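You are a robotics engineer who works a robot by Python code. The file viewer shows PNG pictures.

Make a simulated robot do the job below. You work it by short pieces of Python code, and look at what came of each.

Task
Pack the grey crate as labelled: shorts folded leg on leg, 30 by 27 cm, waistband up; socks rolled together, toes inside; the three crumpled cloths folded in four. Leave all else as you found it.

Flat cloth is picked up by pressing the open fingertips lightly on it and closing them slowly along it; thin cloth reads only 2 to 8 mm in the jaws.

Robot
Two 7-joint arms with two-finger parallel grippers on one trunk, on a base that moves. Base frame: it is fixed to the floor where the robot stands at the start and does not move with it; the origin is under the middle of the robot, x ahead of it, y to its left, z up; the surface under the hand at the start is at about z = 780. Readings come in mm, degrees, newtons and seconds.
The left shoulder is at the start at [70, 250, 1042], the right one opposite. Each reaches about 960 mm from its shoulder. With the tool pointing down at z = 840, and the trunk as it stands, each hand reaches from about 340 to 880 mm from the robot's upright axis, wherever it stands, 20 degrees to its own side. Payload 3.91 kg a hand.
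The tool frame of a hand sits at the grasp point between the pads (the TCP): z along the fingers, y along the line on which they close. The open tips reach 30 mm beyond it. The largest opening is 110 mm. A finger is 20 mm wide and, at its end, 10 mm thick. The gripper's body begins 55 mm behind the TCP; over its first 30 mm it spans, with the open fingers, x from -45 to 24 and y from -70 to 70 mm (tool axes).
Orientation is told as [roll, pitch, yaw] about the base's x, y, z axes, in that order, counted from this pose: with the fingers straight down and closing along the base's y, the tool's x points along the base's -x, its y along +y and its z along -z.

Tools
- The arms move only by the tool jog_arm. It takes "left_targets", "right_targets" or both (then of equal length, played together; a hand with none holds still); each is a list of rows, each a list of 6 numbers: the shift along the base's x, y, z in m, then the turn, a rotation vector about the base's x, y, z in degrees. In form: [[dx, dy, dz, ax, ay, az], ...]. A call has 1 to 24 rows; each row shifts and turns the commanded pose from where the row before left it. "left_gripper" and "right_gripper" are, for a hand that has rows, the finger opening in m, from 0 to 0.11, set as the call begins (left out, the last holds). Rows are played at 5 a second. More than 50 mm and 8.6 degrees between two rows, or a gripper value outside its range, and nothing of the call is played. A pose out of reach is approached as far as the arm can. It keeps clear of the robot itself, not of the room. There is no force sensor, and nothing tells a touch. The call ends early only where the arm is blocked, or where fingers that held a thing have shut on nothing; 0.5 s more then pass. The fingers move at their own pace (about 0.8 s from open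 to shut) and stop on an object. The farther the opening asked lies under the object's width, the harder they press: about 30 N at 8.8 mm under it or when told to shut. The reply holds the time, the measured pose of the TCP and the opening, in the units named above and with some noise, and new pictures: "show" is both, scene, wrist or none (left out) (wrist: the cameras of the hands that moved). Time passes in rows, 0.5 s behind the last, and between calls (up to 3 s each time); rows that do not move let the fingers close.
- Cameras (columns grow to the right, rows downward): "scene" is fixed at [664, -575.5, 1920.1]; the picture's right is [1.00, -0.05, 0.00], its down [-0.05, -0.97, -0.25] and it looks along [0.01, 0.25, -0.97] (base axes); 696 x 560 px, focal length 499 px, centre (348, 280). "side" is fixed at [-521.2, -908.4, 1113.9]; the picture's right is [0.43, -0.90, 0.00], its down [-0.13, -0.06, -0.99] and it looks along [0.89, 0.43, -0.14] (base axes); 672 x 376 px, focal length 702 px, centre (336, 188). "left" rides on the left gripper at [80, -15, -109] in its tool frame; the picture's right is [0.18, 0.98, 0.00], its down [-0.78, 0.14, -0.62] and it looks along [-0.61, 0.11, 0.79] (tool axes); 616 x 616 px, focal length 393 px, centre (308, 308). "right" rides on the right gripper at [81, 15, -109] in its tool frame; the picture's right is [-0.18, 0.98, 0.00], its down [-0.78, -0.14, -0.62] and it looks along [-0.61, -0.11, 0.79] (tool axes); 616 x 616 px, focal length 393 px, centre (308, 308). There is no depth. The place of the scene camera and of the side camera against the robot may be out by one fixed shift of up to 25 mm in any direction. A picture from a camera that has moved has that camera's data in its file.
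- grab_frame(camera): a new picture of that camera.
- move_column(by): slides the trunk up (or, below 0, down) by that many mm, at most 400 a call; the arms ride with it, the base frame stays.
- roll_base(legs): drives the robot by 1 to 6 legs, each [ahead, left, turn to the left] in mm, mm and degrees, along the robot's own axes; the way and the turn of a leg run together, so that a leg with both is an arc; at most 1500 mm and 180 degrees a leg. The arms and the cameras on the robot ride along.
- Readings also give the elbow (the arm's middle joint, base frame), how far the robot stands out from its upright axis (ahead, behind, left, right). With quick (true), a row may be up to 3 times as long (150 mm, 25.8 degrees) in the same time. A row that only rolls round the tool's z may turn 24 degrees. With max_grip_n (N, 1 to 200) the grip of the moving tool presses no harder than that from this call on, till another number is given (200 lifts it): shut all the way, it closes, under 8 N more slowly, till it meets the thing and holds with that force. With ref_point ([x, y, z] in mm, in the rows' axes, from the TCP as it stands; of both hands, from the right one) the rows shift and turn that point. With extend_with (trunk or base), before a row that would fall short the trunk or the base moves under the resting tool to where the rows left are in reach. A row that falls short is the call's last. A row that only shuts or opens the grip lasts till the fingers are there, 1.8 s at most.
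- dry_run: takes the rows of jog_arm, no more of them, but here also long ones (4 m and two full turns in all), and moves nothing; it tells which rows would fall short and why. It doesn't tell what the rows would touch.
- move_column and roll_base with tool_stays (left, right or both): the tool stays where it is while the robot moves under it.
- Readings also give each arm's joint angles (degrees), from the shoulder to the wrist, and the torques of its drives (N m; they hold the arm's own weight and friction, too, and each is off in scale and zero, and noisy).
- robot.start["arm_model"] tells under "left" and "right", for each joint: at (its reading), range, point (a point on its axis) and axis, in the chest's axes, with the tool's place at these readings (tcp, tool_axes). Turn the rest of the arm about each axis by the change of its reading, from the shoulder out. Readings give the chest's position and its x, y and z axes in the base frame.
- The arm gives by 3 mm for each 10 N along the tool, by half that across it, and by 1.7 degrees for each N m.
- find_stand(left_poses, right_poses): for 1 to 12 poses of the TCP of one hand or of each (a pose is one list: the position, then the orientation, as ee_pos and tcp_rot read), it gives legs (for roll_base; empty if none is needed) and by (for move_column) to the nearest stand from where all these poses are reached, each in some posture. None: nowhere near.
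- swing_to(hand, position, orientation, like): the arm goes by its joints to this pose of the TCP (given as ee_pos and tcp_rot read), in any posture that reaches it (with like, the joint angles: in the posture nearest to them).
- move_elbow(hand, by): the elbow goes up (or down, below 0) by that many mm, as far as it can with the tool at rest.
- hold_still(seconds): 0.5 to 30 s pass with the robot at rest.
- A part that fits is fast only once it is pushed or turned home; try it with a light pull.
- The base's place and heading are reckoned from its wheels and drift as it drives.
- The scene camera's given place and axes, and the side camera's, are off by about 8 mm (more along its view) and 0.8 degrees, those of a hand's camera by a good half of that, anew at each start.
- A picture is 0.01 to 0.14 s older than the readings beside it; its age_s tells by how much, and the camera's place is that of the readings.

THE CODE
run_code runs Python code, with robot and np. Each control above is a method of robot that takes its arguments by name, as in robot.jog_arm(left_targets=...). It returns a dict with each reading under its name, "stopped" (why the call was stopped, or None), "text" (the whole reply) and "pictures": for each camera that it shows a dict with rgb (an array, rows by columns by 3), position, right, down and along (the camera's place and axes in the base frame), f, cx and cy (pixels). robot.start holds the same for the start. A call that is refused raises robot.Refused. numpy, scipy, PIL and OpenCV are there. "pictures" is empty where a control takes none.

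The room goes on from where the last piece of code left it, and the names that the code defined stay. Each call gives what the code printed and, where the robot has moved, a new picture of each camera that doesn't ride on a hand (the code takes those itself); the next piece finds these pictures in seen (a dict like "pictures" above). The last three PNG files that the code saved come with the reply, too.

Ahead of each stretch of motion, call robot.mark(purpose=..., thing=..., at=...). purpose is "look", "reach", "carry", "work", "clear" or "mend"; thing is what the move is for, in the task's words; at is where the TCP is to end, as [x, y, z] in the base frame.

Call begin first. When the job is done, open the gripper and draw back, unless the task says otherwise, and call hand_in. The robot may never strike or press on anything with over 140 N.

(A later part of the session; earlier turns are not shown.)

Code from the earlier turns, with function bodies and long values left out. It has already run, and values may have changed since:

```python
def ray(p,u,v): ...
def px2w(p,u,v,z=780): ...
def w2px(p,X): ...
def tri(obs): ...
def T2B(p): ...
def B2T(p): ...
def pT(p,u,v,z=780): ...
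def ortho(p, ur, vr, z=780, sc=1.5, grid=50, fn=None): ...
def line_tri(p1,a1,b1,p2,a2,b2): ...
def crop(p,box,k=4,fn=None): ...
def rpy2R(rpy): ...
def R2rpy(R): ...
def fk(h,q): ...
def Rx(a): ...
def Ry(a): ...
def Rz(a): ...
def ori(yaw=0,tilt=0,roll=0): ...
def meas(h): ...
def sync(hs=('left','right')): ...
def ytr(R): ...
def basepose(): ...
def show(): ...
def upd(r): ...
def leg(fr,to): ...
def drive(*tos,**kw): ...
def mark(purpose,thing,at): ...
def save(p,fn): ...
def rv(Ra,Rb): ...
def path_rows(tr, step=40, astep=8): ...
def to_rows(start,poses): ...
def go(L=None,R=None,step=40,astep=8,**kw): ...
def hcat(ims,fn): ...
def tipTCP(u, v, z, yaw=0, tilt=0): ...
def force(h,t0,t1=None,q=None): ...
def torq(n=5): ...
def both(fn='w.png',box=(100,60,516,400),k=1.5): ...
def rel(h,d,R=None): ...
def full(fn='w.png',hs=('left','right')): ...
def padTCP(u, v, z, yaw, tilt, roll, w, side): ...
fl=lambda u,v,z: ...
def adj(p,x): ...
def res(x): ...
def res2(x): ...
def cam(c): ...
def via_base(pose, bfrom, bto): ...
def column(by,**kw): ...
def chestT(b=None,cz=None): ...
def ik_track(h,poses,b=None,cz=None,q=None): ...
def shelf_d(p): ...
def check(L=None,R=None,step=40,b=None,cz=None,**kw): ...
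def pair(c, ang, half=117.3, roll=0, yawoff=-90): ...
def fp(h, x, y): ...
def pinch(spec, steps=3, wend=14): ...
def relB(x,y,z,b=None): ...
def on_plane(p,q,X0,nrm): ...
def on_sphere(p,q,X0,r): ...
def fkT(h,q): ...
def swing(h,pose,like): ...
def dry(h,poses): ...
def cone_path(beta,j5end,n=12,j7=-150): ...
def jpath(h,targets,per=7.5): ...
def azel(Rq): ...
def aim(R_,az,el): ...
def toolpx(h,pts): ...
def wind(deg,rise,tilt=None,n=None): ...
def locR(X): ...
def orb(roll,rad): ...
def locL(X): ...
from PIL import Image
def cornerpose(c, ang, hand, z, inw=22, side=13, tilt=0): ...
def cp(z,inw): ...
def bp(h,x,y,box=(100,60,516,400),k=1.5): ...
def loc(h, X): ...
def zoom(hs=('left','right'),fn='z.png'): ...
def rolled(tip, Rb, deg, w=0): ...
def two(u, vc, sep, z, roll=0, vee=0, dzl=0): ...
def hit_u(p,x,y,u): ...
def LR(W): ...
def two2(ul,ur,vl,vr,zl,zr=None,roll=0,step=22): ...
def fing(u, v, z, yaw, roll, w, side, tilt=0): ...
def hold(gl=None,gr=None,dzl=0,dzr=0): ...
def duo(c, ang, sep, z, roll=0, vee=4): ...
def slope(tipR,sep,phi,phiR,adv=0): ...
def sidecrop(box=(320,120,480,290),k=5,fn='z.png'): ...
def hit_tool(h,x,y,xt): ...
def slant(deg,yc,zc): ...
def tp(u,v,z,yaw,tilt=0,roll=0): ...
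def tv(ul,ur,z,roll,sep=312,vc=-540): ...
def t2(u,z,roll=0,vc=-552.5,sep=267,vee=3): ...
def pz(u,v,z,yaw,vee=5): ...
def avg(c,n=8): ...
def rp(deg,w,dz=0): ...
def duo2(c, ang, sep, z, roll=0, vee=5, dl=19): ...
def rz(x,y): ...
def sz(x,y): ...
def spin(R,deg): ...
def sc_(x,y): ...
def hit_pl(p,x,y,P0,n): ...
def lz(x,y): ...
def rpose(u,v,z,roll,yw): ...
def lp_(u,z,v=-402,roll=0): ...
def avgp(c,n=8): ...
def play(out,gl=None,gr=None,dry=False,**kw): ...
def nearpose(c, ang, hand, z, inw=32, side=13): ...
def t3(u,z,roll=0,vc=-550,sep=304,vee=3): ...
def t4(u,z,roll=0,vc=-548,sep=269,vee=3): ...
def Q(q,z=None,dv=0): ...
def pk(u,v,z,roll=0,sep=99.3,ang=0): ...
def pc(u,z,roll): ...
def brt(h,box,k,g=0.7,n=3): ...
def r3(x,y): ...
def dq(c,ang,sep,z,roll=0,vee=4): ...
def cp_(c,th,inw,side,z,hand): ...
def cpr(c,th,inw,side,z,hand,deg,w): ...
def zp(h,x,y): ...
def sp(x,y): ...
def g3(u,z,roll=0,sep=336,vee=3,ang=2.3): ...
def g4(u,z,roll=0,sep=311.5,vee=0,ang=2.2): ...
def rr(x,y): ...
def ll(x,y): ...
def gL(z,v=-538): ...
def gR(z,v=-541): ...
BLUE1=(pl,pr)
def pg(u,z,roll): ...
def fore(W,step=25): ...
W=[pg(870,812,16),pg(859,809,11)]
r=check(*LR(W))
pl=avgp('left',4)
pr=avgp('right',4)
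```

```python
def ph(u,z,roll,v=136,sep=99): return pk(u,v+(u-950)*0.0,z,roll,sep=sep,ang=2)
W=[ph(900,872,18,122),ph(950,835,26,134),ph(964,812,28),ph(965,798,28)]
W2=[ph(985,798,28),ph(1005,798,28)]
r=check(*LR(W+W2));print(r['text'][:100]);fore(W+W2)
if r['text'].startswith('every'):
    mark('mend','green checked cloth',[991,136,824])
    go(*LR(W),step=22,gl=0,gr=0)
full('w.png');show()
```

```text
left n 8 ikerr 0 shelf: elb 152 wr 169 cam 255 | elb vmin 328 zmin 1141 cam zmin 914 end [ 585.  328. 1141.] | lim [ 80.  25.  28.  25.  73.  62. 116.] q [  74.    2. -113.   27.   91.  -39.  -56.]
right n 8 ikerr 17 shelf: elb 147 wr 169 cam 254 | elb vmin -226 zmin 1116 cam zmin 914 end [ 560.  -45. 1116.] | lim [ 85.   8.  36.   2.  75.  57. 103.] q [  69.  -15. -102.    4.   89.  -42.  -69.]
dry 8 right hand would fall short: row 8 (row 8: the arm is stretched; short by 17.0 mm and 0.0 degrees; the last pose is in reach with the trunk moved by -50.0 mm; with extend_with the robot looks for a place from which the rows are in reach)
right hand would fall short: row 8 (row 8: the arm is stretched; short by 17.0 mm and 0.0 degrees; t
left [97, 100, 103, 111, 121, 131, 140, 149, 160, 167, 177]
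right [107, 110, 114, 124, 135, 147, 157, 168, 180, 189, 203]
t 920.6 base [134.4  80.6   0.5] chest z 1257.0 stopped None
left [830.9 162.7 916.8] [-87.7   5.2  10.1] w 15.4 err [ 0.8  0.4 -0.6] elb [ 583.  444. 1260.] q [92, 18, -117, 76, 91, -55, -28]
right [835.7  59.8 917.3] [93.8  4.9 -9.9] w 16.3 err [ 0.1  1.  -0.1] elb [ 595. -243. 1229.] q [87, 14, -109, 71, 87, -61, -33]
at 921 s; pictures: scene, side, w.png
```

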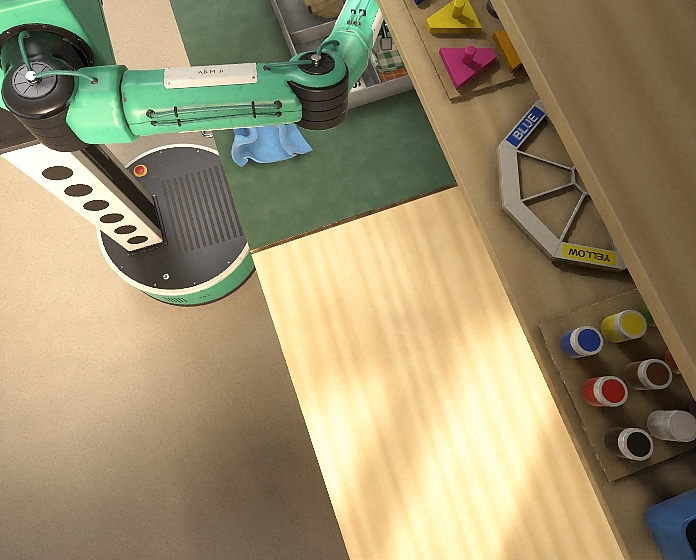

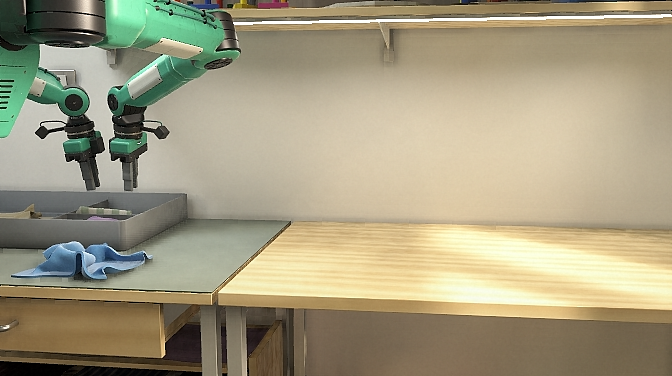

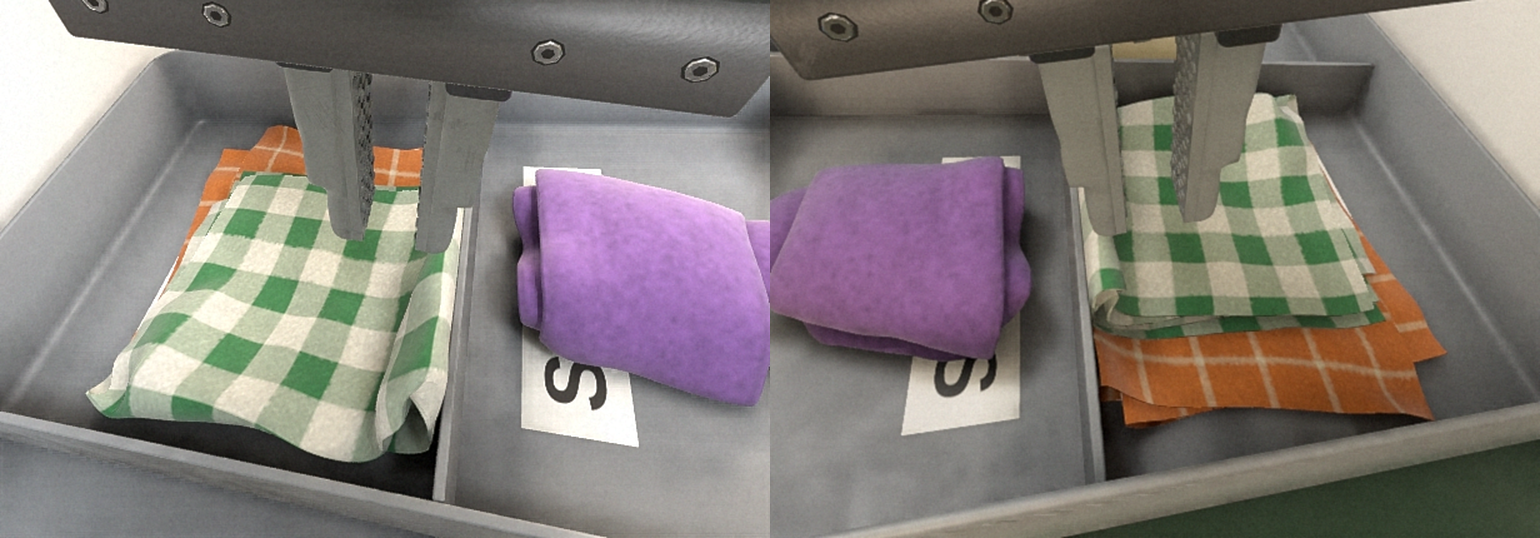

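```python
W=[ph(880,868,18,120),ph(918,835,27,130),ph(930,812,30,131),ph(931,798,30,131)]
W2=[ph(951,798,30,131),ph(972,798,30,131)]
r=check(*LR(W+W2));print(r['text'][:100])
if r['text'].startswith('every'):
    mark('mend','green checked cloth',[957,131,824])
    go(*LR(W),step=22,gl=0,gr=0)
full('w.png');show()
```

```text
left n 8 ikerr 0 shelf: elb 154 wr 171 cam 257 | elb vmin 373 zmin 1170 cam zmin 912 end [ 591.  373. 1170.] | lim [ 80.  31.  24.  44.  76.  63. 137.] q [  79.    8. -120.   46.   79.  -35.  -35.]
right n 8 ikerr 0 shelf: elb 148 wr 171 cam 256 | elb vmin -233 zmin 1140 cam zmin 912 end [ 588. -135. 1140.] | lim [ 85.  21.  32.  33.  80.  58. 130.] q [  74.   -2. -111.   35.   77.  -39.  -42.]
dry 8 every row is in reach
every row is in reach
t 922.9 base [134.4  80.6   0.5] chest z 1257.5 stopped None
left [915.2 183.6 824.1] [-90.6   4.5  30.1] w 0.0 err [0.9 1.  0.2] elb [ 586.  409. 1193.] q [82, 13, -122, 61, 68, -36, -20]
right [919.3  79.8 823.4] [ 94.6   4.2 -29.9] w 0.0 err [ 1.4  1.4 -0.5] elb [ 590. -177. 1160.] q [77, 4, -114, 52, 67, -41, -26]
at 923 s; pictures: scene, side, w.png
```

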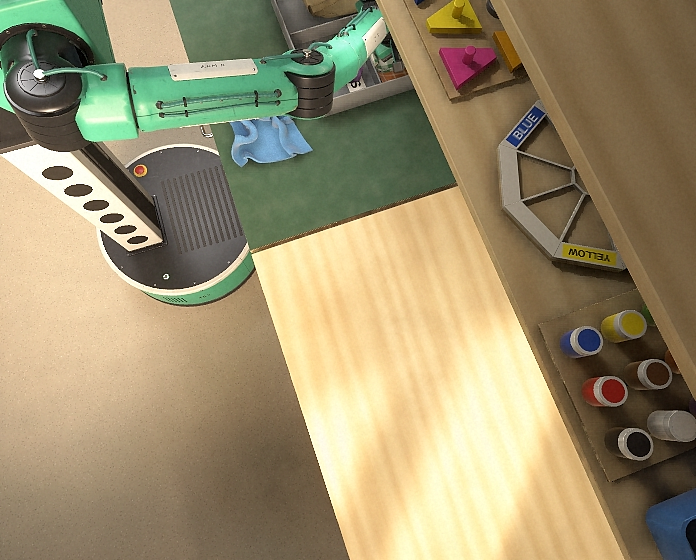

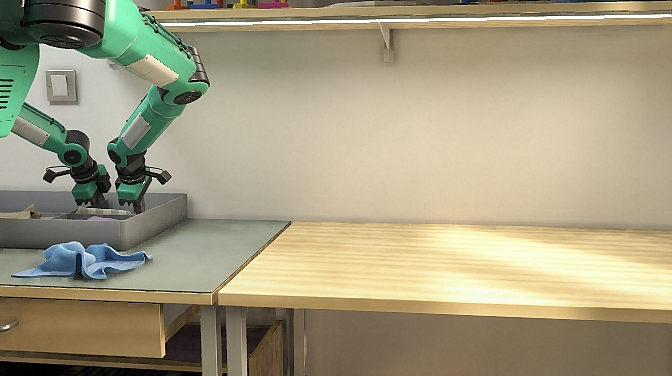

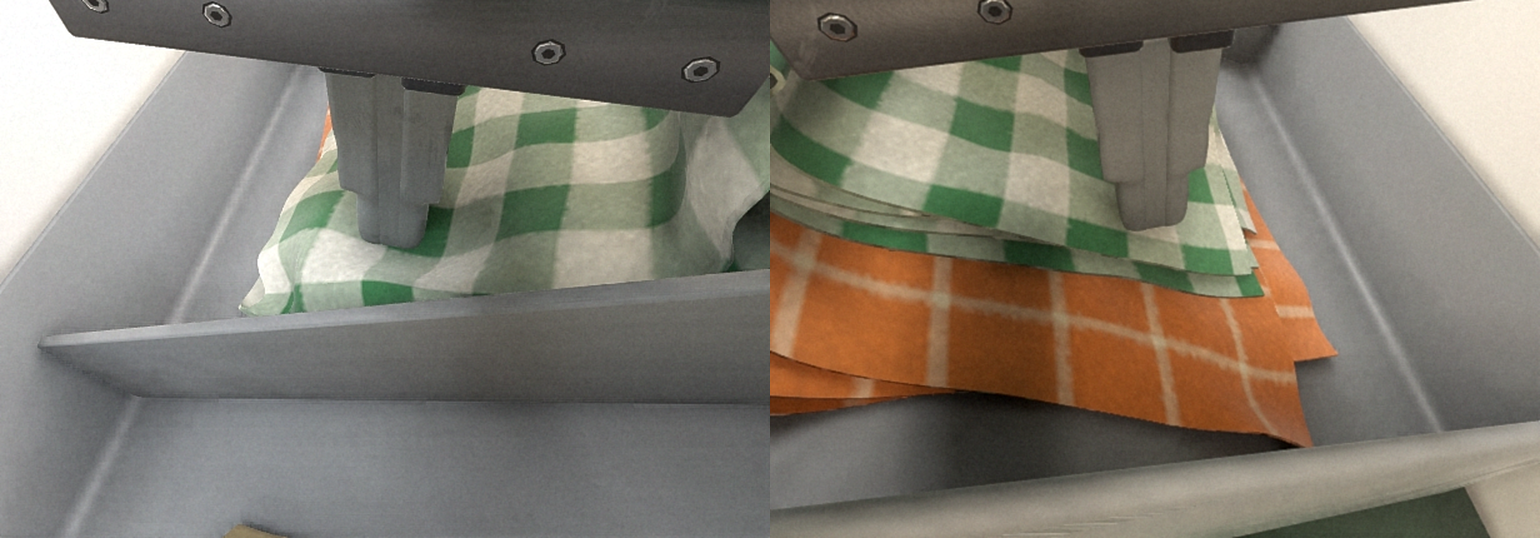

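```python
def ph2(u,zl,zr,roll,v=131):
    a=ph(u,zl,roll,v);b=ph(u,zr,roll,v);return [a[0],b[1]]
W=[ph2(931,797,796,25),ph2(931,793,791,24)]
W2=[ph2(951,793,791,26),ph2(972,793,791,28)]
r=check(*LR(W+W2));print(r['text'][:100])
if r['text'].startswith('every'): go(*LR(W),step=8)
full('w.png');show()
```

```text
left n 4 ikerr 0 shelf: elb 170 wr 266 cam 346 | elb vmin 368 zmin 1163 cam zmin 909 end [ 590.  368. 1163.] | lim [ 89.  30.  27.  41.  81.  76. 132.] q [  77.    7. -118.   43.   83.  -37.  -40.]
right n 4 ikerr 0 shelf: elb 184 wr 267 cam 347 | elb vmin -166 zmin 1132 cam zmin 907 end [ 584. -123. 1132.] | lim [ 94.  20.  35.  28.  84.  71. 125.] q [  72.   -3. -109.   30.   80.  -41.  -47.]
dry 4 every row is in reach
every row is in reach
t 923.9 base [134.4  80.6   0.4] chest z 1257.5 stopped None
left [917.4 183.4 819.5] [-90.1   4.8  24.1] w 0.0 err [ 0.4  0.8 -0.8] elb [ 586.  399. 1182.] q [80, 12, -119, 55, 80, -40, -33]
right [922.1  79.3 819.3] [ 94.1   4.6 -24.3] w 0.0 err [1.5 0.8 1. ] elb [ 588. -163. 1151.] q [76, 2, -110, 45, 76, -45, -38]
at 924 s; pictures: scene, side, w.png
```

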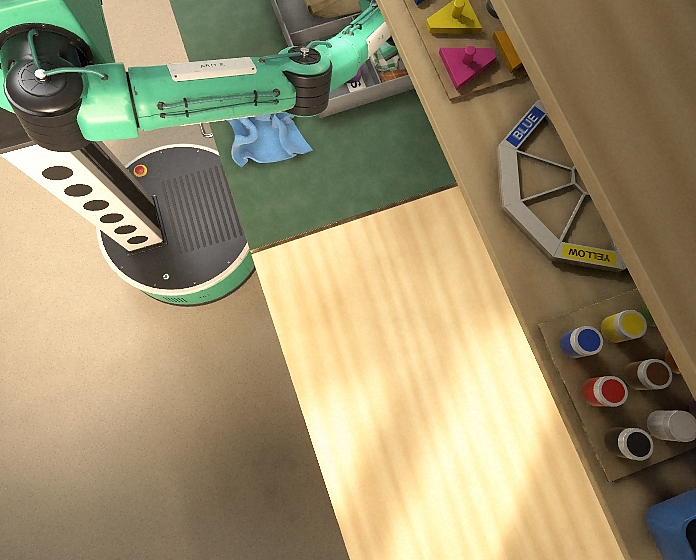

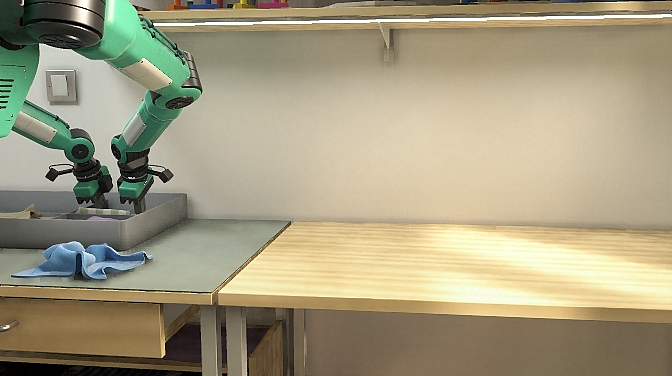

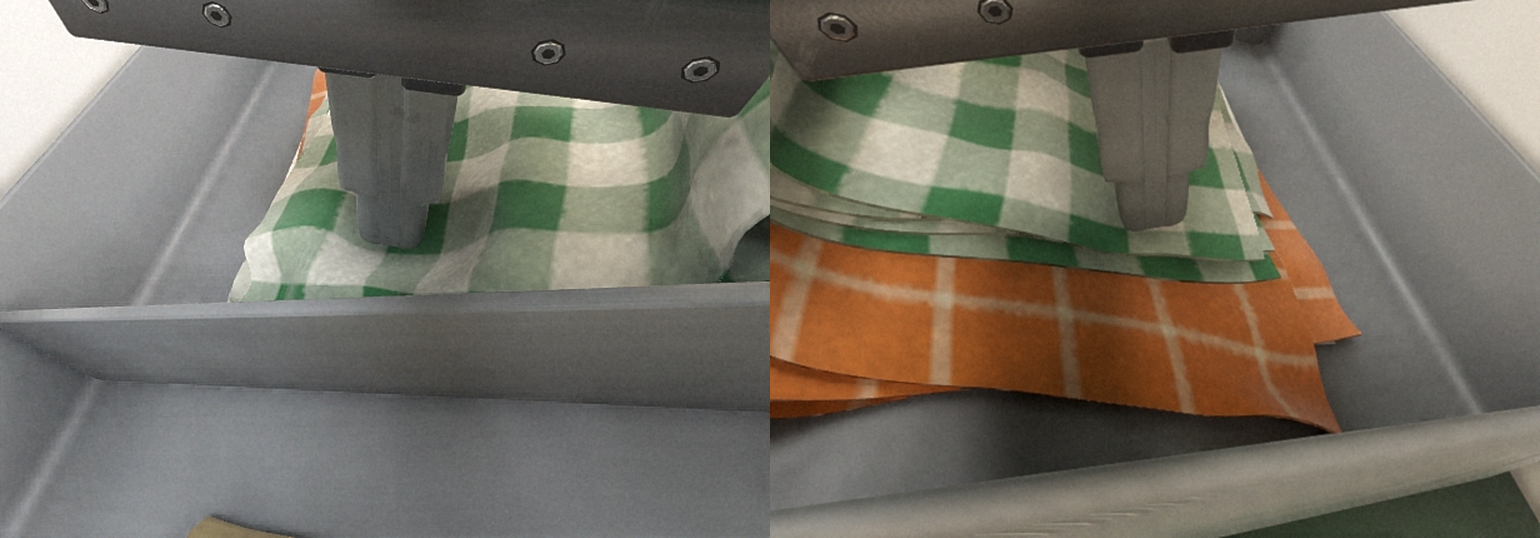

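```python
go(*LR([ph2(932,790,791.3,24),ph2(942,790,791.4,25),ph2(952,790.2,791.6,26)]),step=6)
full('w.png');show()
```

```text
t 925.3 base [134.4  80.6   0.5] chest z 1257.3 stopped None
left [938.2 183.5 818.3] [-90.2   4.6  26. ] w 0.0 err [1.1 0.9 1.2] elb [ 586.  385. 1171.] q [79, 10, -118, 49, 81, -39, -37]
right [941.9  79.6 819.3] [ 94.3   4.2 -26.1] w 0.0 err [1.2 1.1 0.8] elb [ 584. -144. 1142.] q [74, 0, -109, 38, 77, -43, -42]
at 925 s; pictures: scene, side, w.png
```

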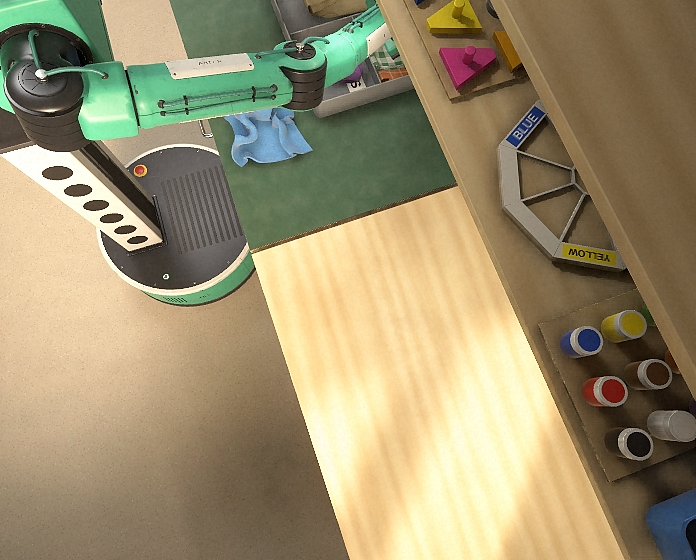

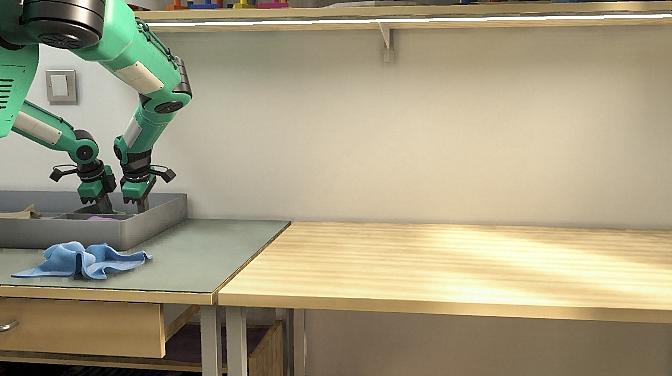

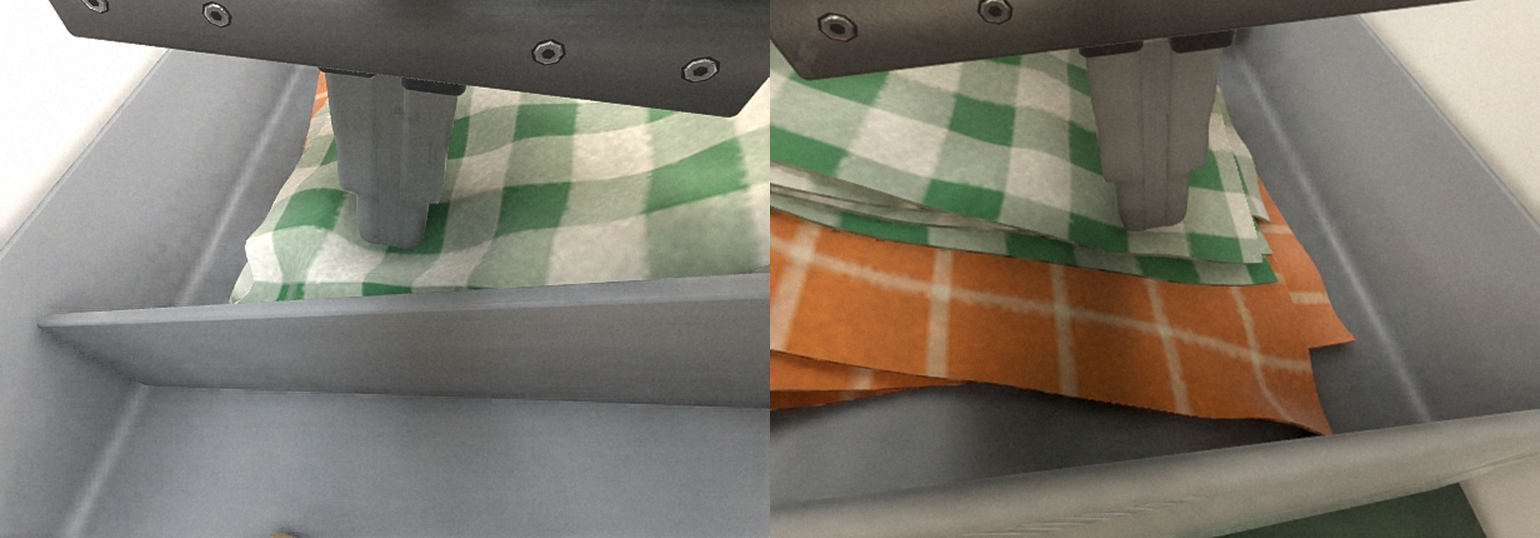

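```python
go(*LR([ph2(961,790.3,791.7,27),ph2(969,790.5,791.9,28)]),step=6)
mark('clear','green checked cloth',[850,120,920])
go(*LR([ph(968,815,28,131),ph(930,865,22,126),ph(860,892,12,116)]),step=25)
full('w.png');show()
```

```text
t 928.6 base [134.4  80.6   0.5] chest z 1256.3 stopped None
left [853.  168.2 920.8] [-89.1   4.8  12. ] w 0.0 err [ 1.   0.3 -0.4] elb [ 585.  439. 1259.] q [92, 18, -116, 73, 91, -55, -32]
right [856.4  64.3 920.5] [ 93.    4.7 -12.1] w 0.0 err [ 0.8  0.6 -0.7] elb [ 596. -232. 1225.] q [86, 12, -108, 67, 86, -61, -34]
at 929 s; pictures: scene, side, w.png
```

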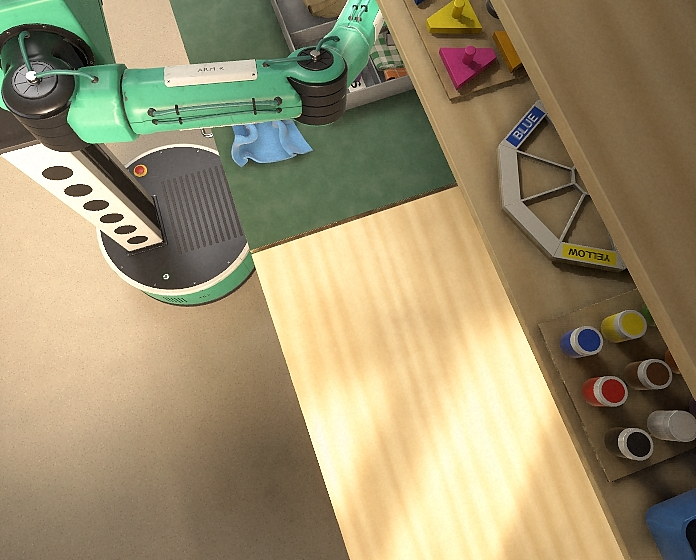

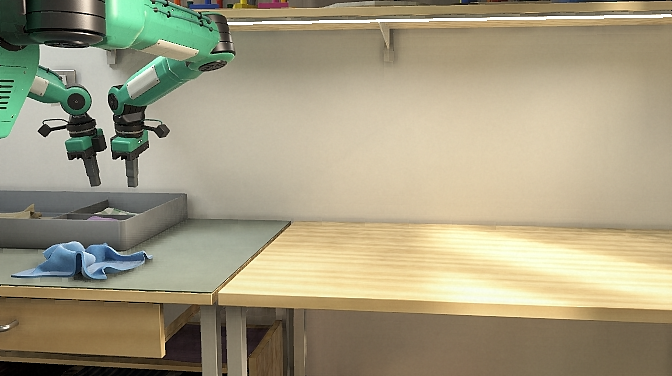

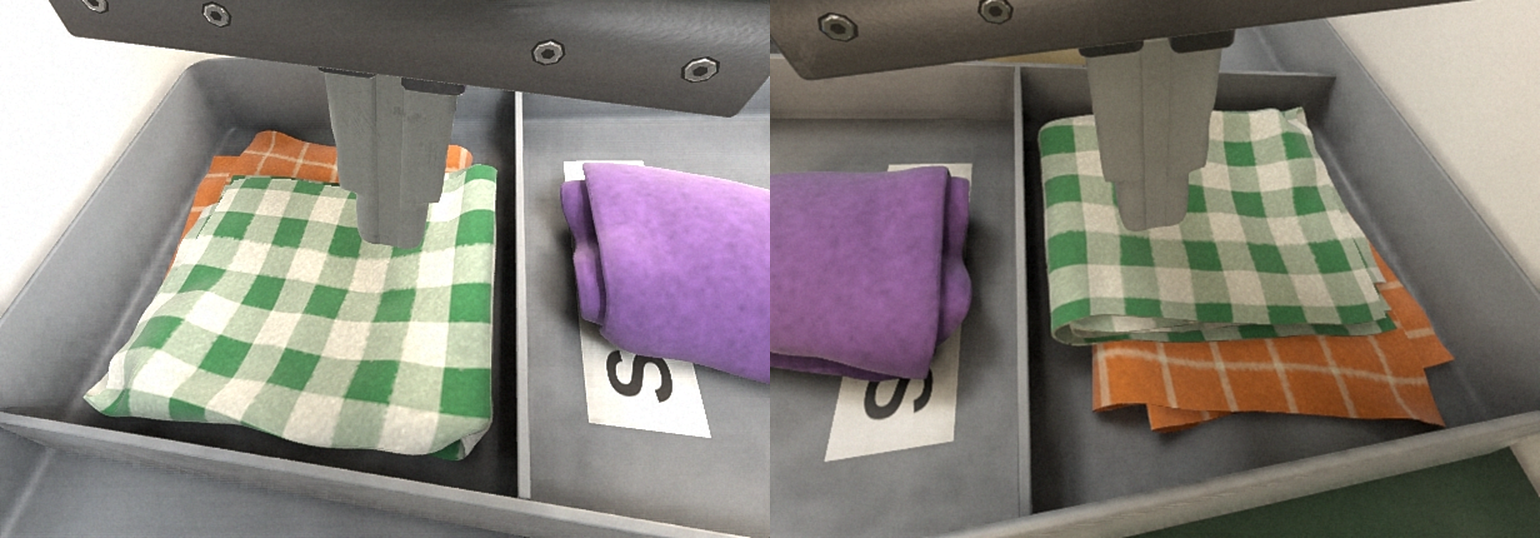

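```python
pl=avgp('left',4);pr=avgp('right',4);STK=(pl,pr)
hcat([ortho(pl,(800,1060),(0,240),798,3,20),ortho(pr,(800,1060),(0,240),798,3,20)],'o.png')
hcat([ortho(BLUE1[0],(380,640),(-130,150),781,2.8,20),ortho(BLUE1[1],(380,640),(-130,150),781,2.8,20)],'b.png')
hcat([Image.fromarray(BLUE1[0]['rgb']).crop((50,70,290,310)).rotate(180).resize((900,900),Image.BICUBIC),Image.fromarray(BLUE1[1]['rgb']).crop((310,0,570,180)).rotate(180).resize((975,675),Image.BICUBIC)],'b2.png')
```

```text
at 929 s; pictures: o.png, b.png, b2.png
```

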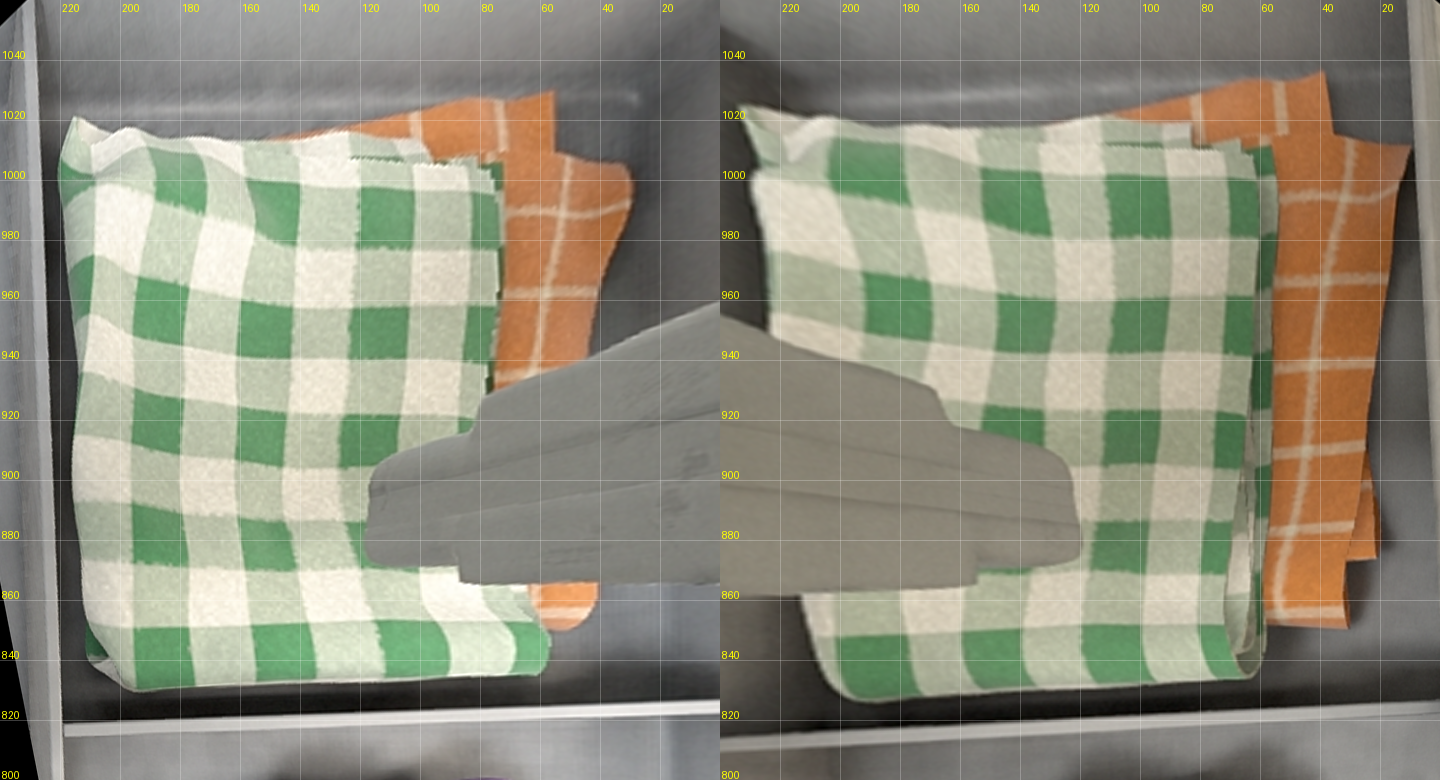

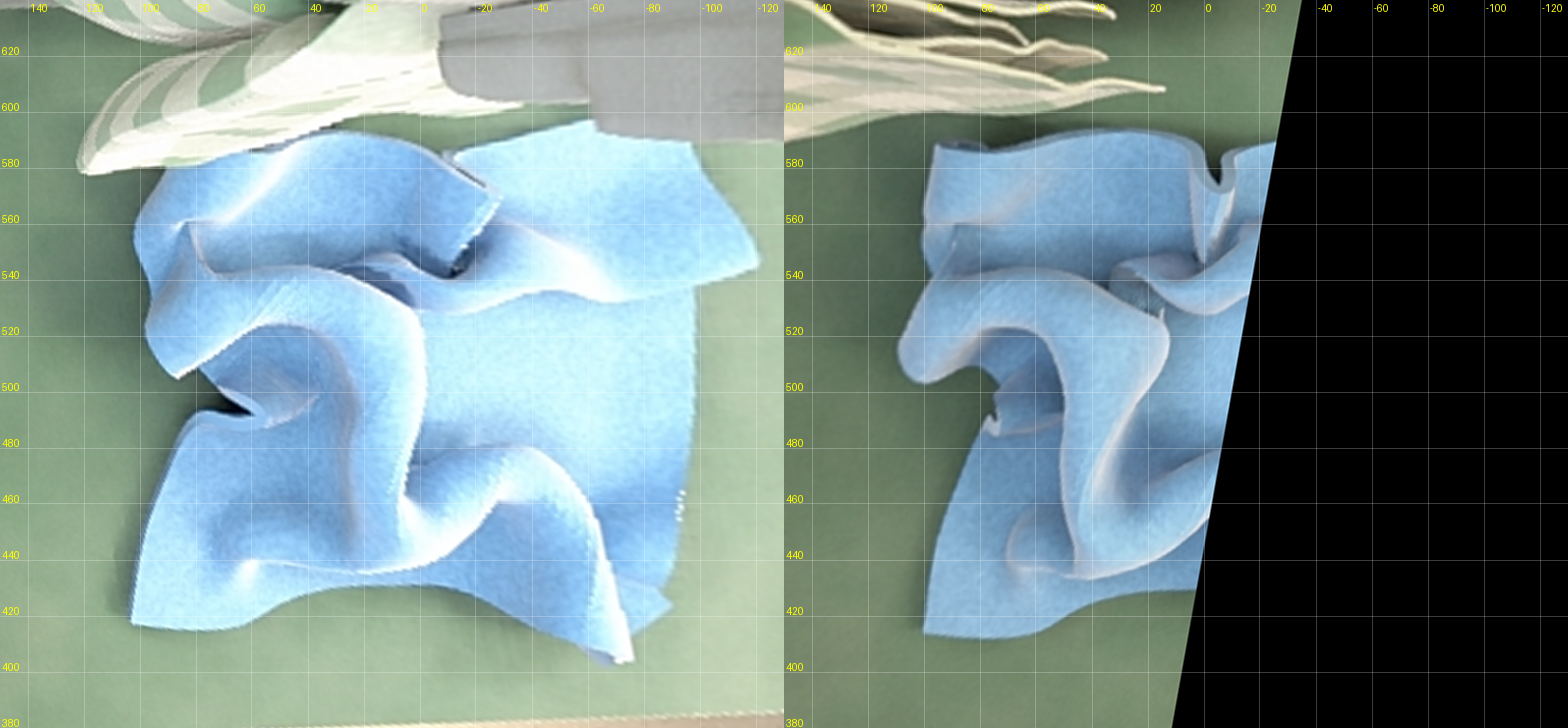

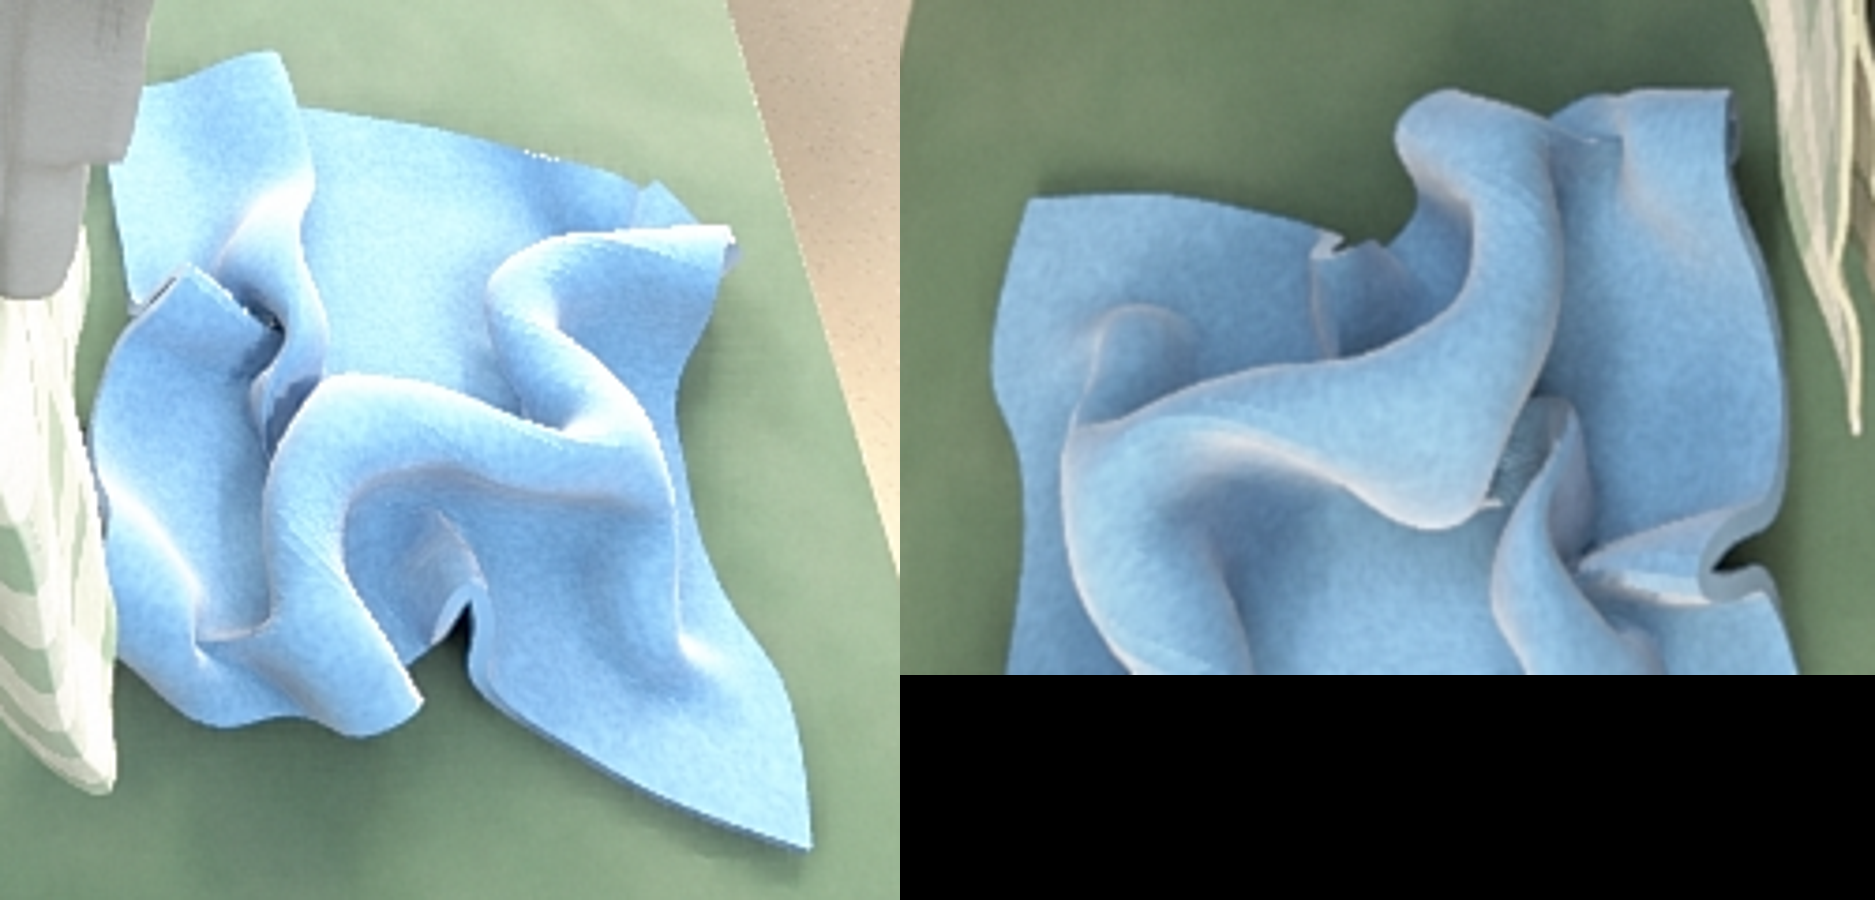

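```python
cLb=(416,102);cRb=(424,-88)
L=[ph(760,915,6,110)[0],tp(620,130,925,-90,2),tp(480,100,900,-92,0),nearpose(cLb,-3,'left',850),nearpose(cLb,-3,'left',779)]
R=[ph(760,915,6,110)[1],tp(620,-20,925,90,2),tp(480,-70,900,90,0),nearpose(cRb,0,'right',850),nearpose(cRb,0,'right',779)]
r=check(L,R);print(r['text'][:200])
L2=L+[tp(470,100,900,-90),tp(520,115,1050,-90,3)];R2=R+[tp(470,-80,900,90),tp(520,-90,1050,90,3)]
r=check(L2,R2);print(r['text'][:200])
A=avgp('side',10);Image.fromarray(A['rgb']).crop((5,228,165,292)).resize((1440,576),Image.BICUBIC).save('z.png')
```

```text
left n 15 ikerr 0 shelf: elb 142 wr 129 cam 214 | elb vmin 361 zmin 1199 cam zmin 918 end [ 598.  361. 1199.] | lim [ 71.  29.  17.  18.  72.  53. 143.] q [  83.    6. -130.  118.   62.  -59.   29.]
right n 15 ikerr 0 shelf: elb 147 wr 129 cam 214 | elb vmin -413 zmin 1170 cam zmin 918 end [ 525. -397. 1170.] | lim [ 77.  38.  20.   7.  77.  45. 142.] q [  77.   37. -127.  129.   50.  -64.   15.]
dry 15 every row is in reach
every row is in reach
left n 23 ikerr 0 shelf: elb 142 wr 129 cam 214 | elb vmin 361 zmin 1199 cam zmin 918 end [ 551.  476. 1390.] | lim [ 58.  29.  17.  15.  64.  48. 143.] q [ 112.   23. -109.  127.  100.  -67.    9.]
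right n 23 ikerr 0 shelf: elb 147 wr 129 cam 214 | elb vmin -461 zmin 1170 cam zmin 918 end [ 467. -461. 1342.] | lim [ 60.  38.  20.   4.  68.  40. 142.] q [ 110.   50. -109.  137.   96.  -75.   -5.]
dry 23 every row is in reach
every row is in reach
at 929 s; pictures: scene, side, z.png
```

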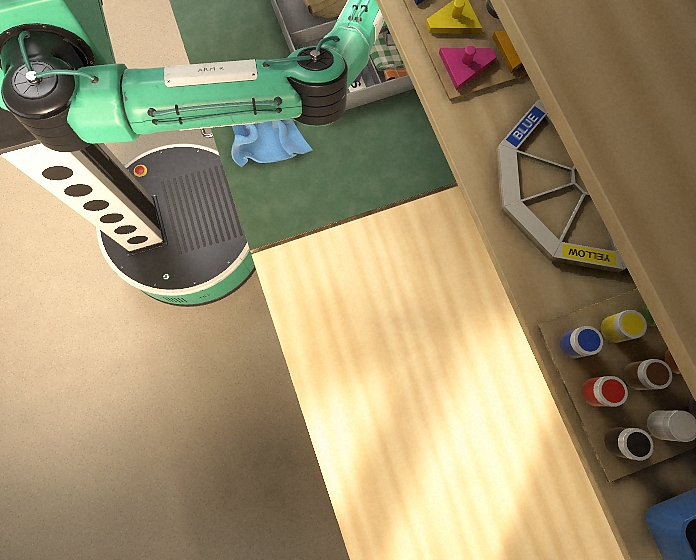

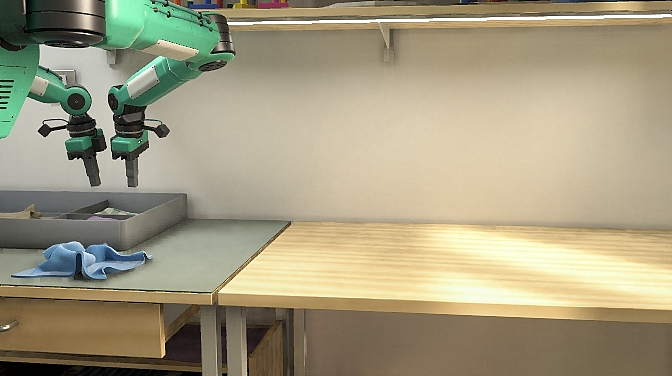

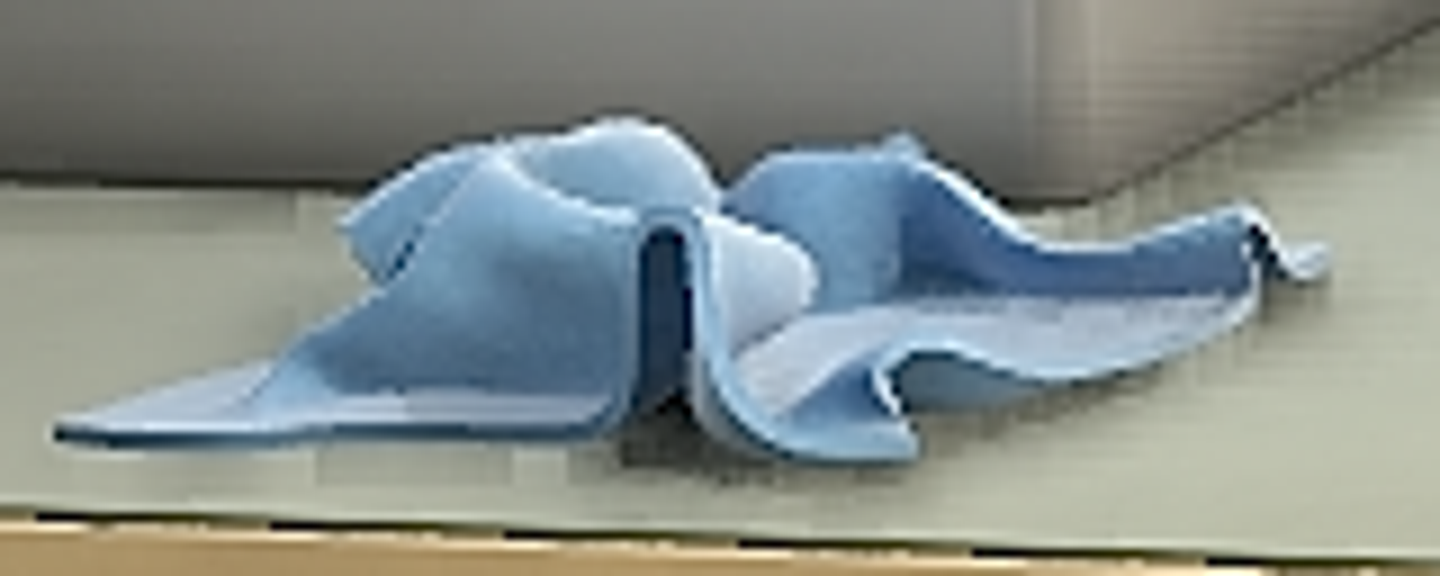

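```python
L=[ph(760,912,6,105)[0],tp(620,120,915,-90,2),tp(490,95,885,-92,0),tp(452,88,850,-93,0)]
R=[ph(760,912,6,105)[1],tp(620,-20,915,90,2),tp(495,-68,885,90,0),tp(458,-78,850,90,0)]
r=check(L,R);print(r['text'][:100])
if r['text'].startswith('every'):
    mark('reach','blue cloth',[448,88,809])
    go(L,R,step=40,gl=48,gr=48)
show();full('w.png')
pl=avgp('left',4);pr=avgp('right',4)
hcat([ortho(pl,(390,560),(-20,130),781,4.6,10),ortho(pr,(390,560),(-130,20),781,4.6,10)],'o.png')
```

```text
left n 13 ikerr 0 shelf: elb 142 wr 132 cam 219 | elb vmin 374 zmin 1252 cam zmin 989 end [ 600.  374. 1252.] | lim [ 72.  31.  22.  20.  73.  53. 144.] q [  91.    8. -125.  124.   70.  -62.   28.]
right n 13 ikerr 0 shelf: elb 147 wr 132 cam 218 | elb vmin -413 zmin 1216 cam zmin 989 end [ 522. -413. 1216.] | lim [ 78.  38.  23.   8.  77.  46. 142.] q [  84.   40. -124.  136.   58.  -68.   14.]
dry 13 every row is in reach
every row is in reach
t 932.3 base [134.4  80.6   0.4] chest z 1257.6 stopped None
left [454.   89.4 879.5] [-93.  -0.   0.] w 48.0 err [ 2.   1.4 -0.5] elb [ 597.  380. 1250.] q [90, 9, -124, 124, 69, -62, 27]
right [460.3 -76.7 879.2] [90.  -0.1  0.2] w 48.0 err [ 2.3  1.3 -0.8] elb [ 518. -410. 1218.] q [85, 40, -124, 136, 59, -68, 13]
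at 932 s; pictures: scene, side, w.png, o.png
```

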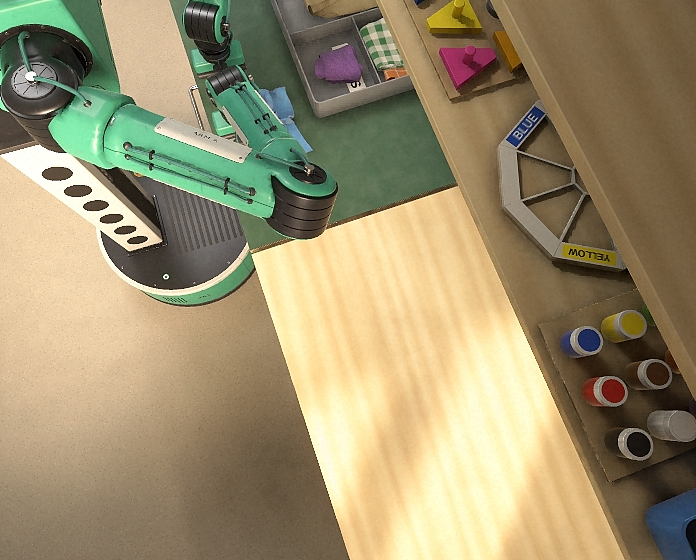

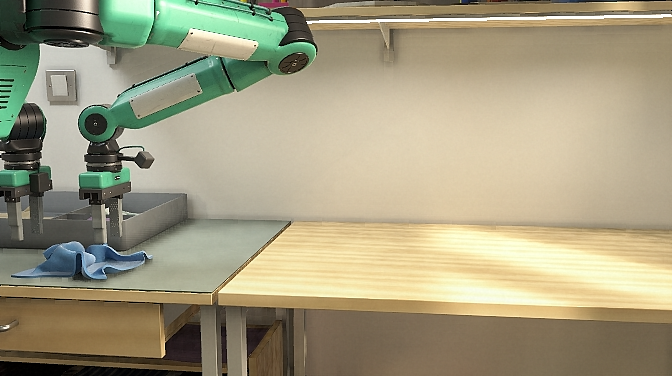

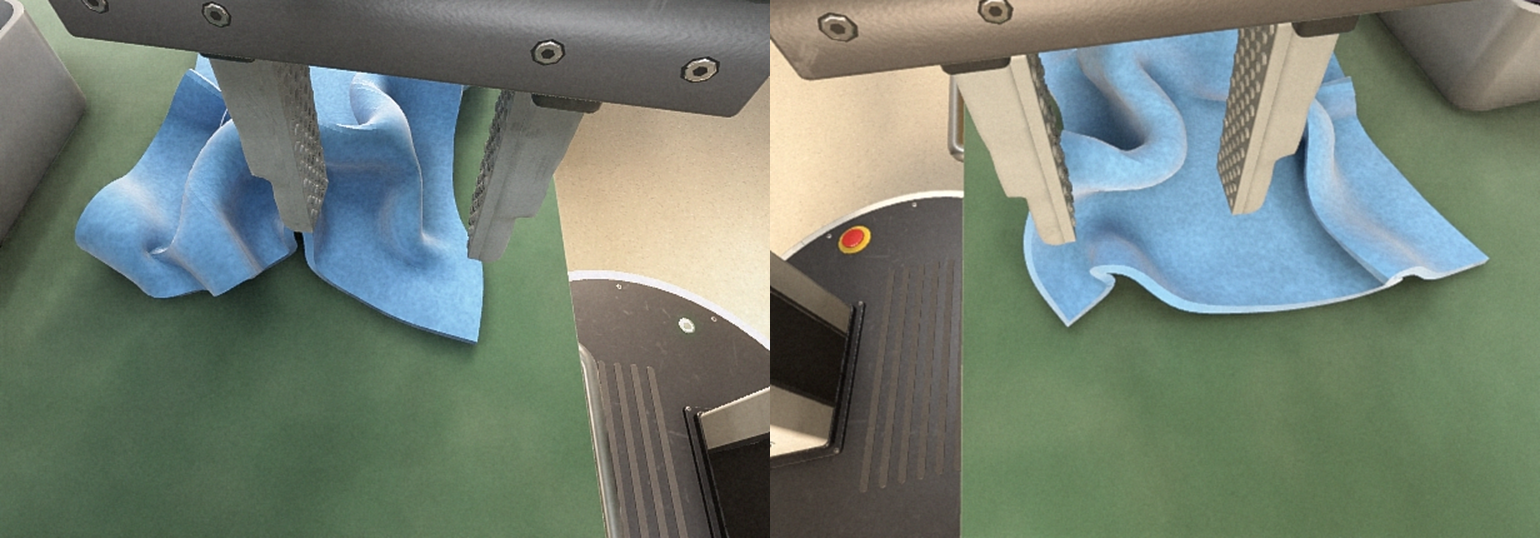

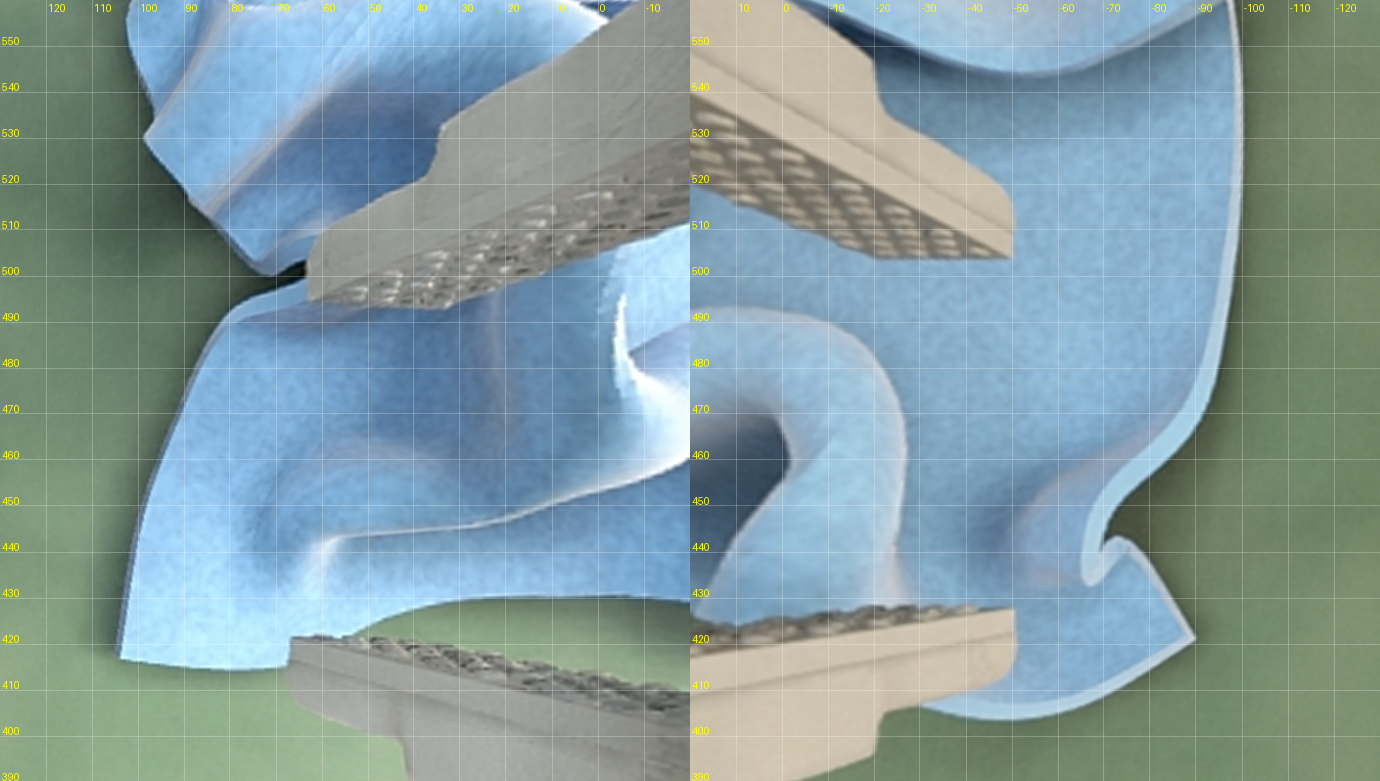

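```python
def bL(z): 
    p,R=nearpose((416,103),-9,'left',z,inw=37,side=15);return p-[2,1.2,0],R
def bR(z): return tp(443-2,-65-1.2,z,98)
go([bL(815),bL(788),bL(779)],[bR(815),bR(788),bR(779.5)],step=22,gl=50,gr=51)
zoom(fn='z0.png');show()
hold(36,38);zoom(fn='z1.png')
```

```text
t 934.2 base [134.4  80.6   0.5] chest z 1257.8 stopped None
left [449.9  82.1 811.3] [-99.2   0.1  -0.1] w 48.3 err [1.7 0.9 2.3] elb [ 595.  357. 1204.] q [84, 5, -130, 117, 63, -58, 22]
right [442.3 -64.5 812.6] [97.8 -0.1 -0.2] w 51.0 err [1.3 1.7 3.1] elb [ 525. -386. 1165.] q [76, 36, -127, 130, 49, -66, 10]
at 936 s; pictures: scene, side, z0.png, z1.png
```

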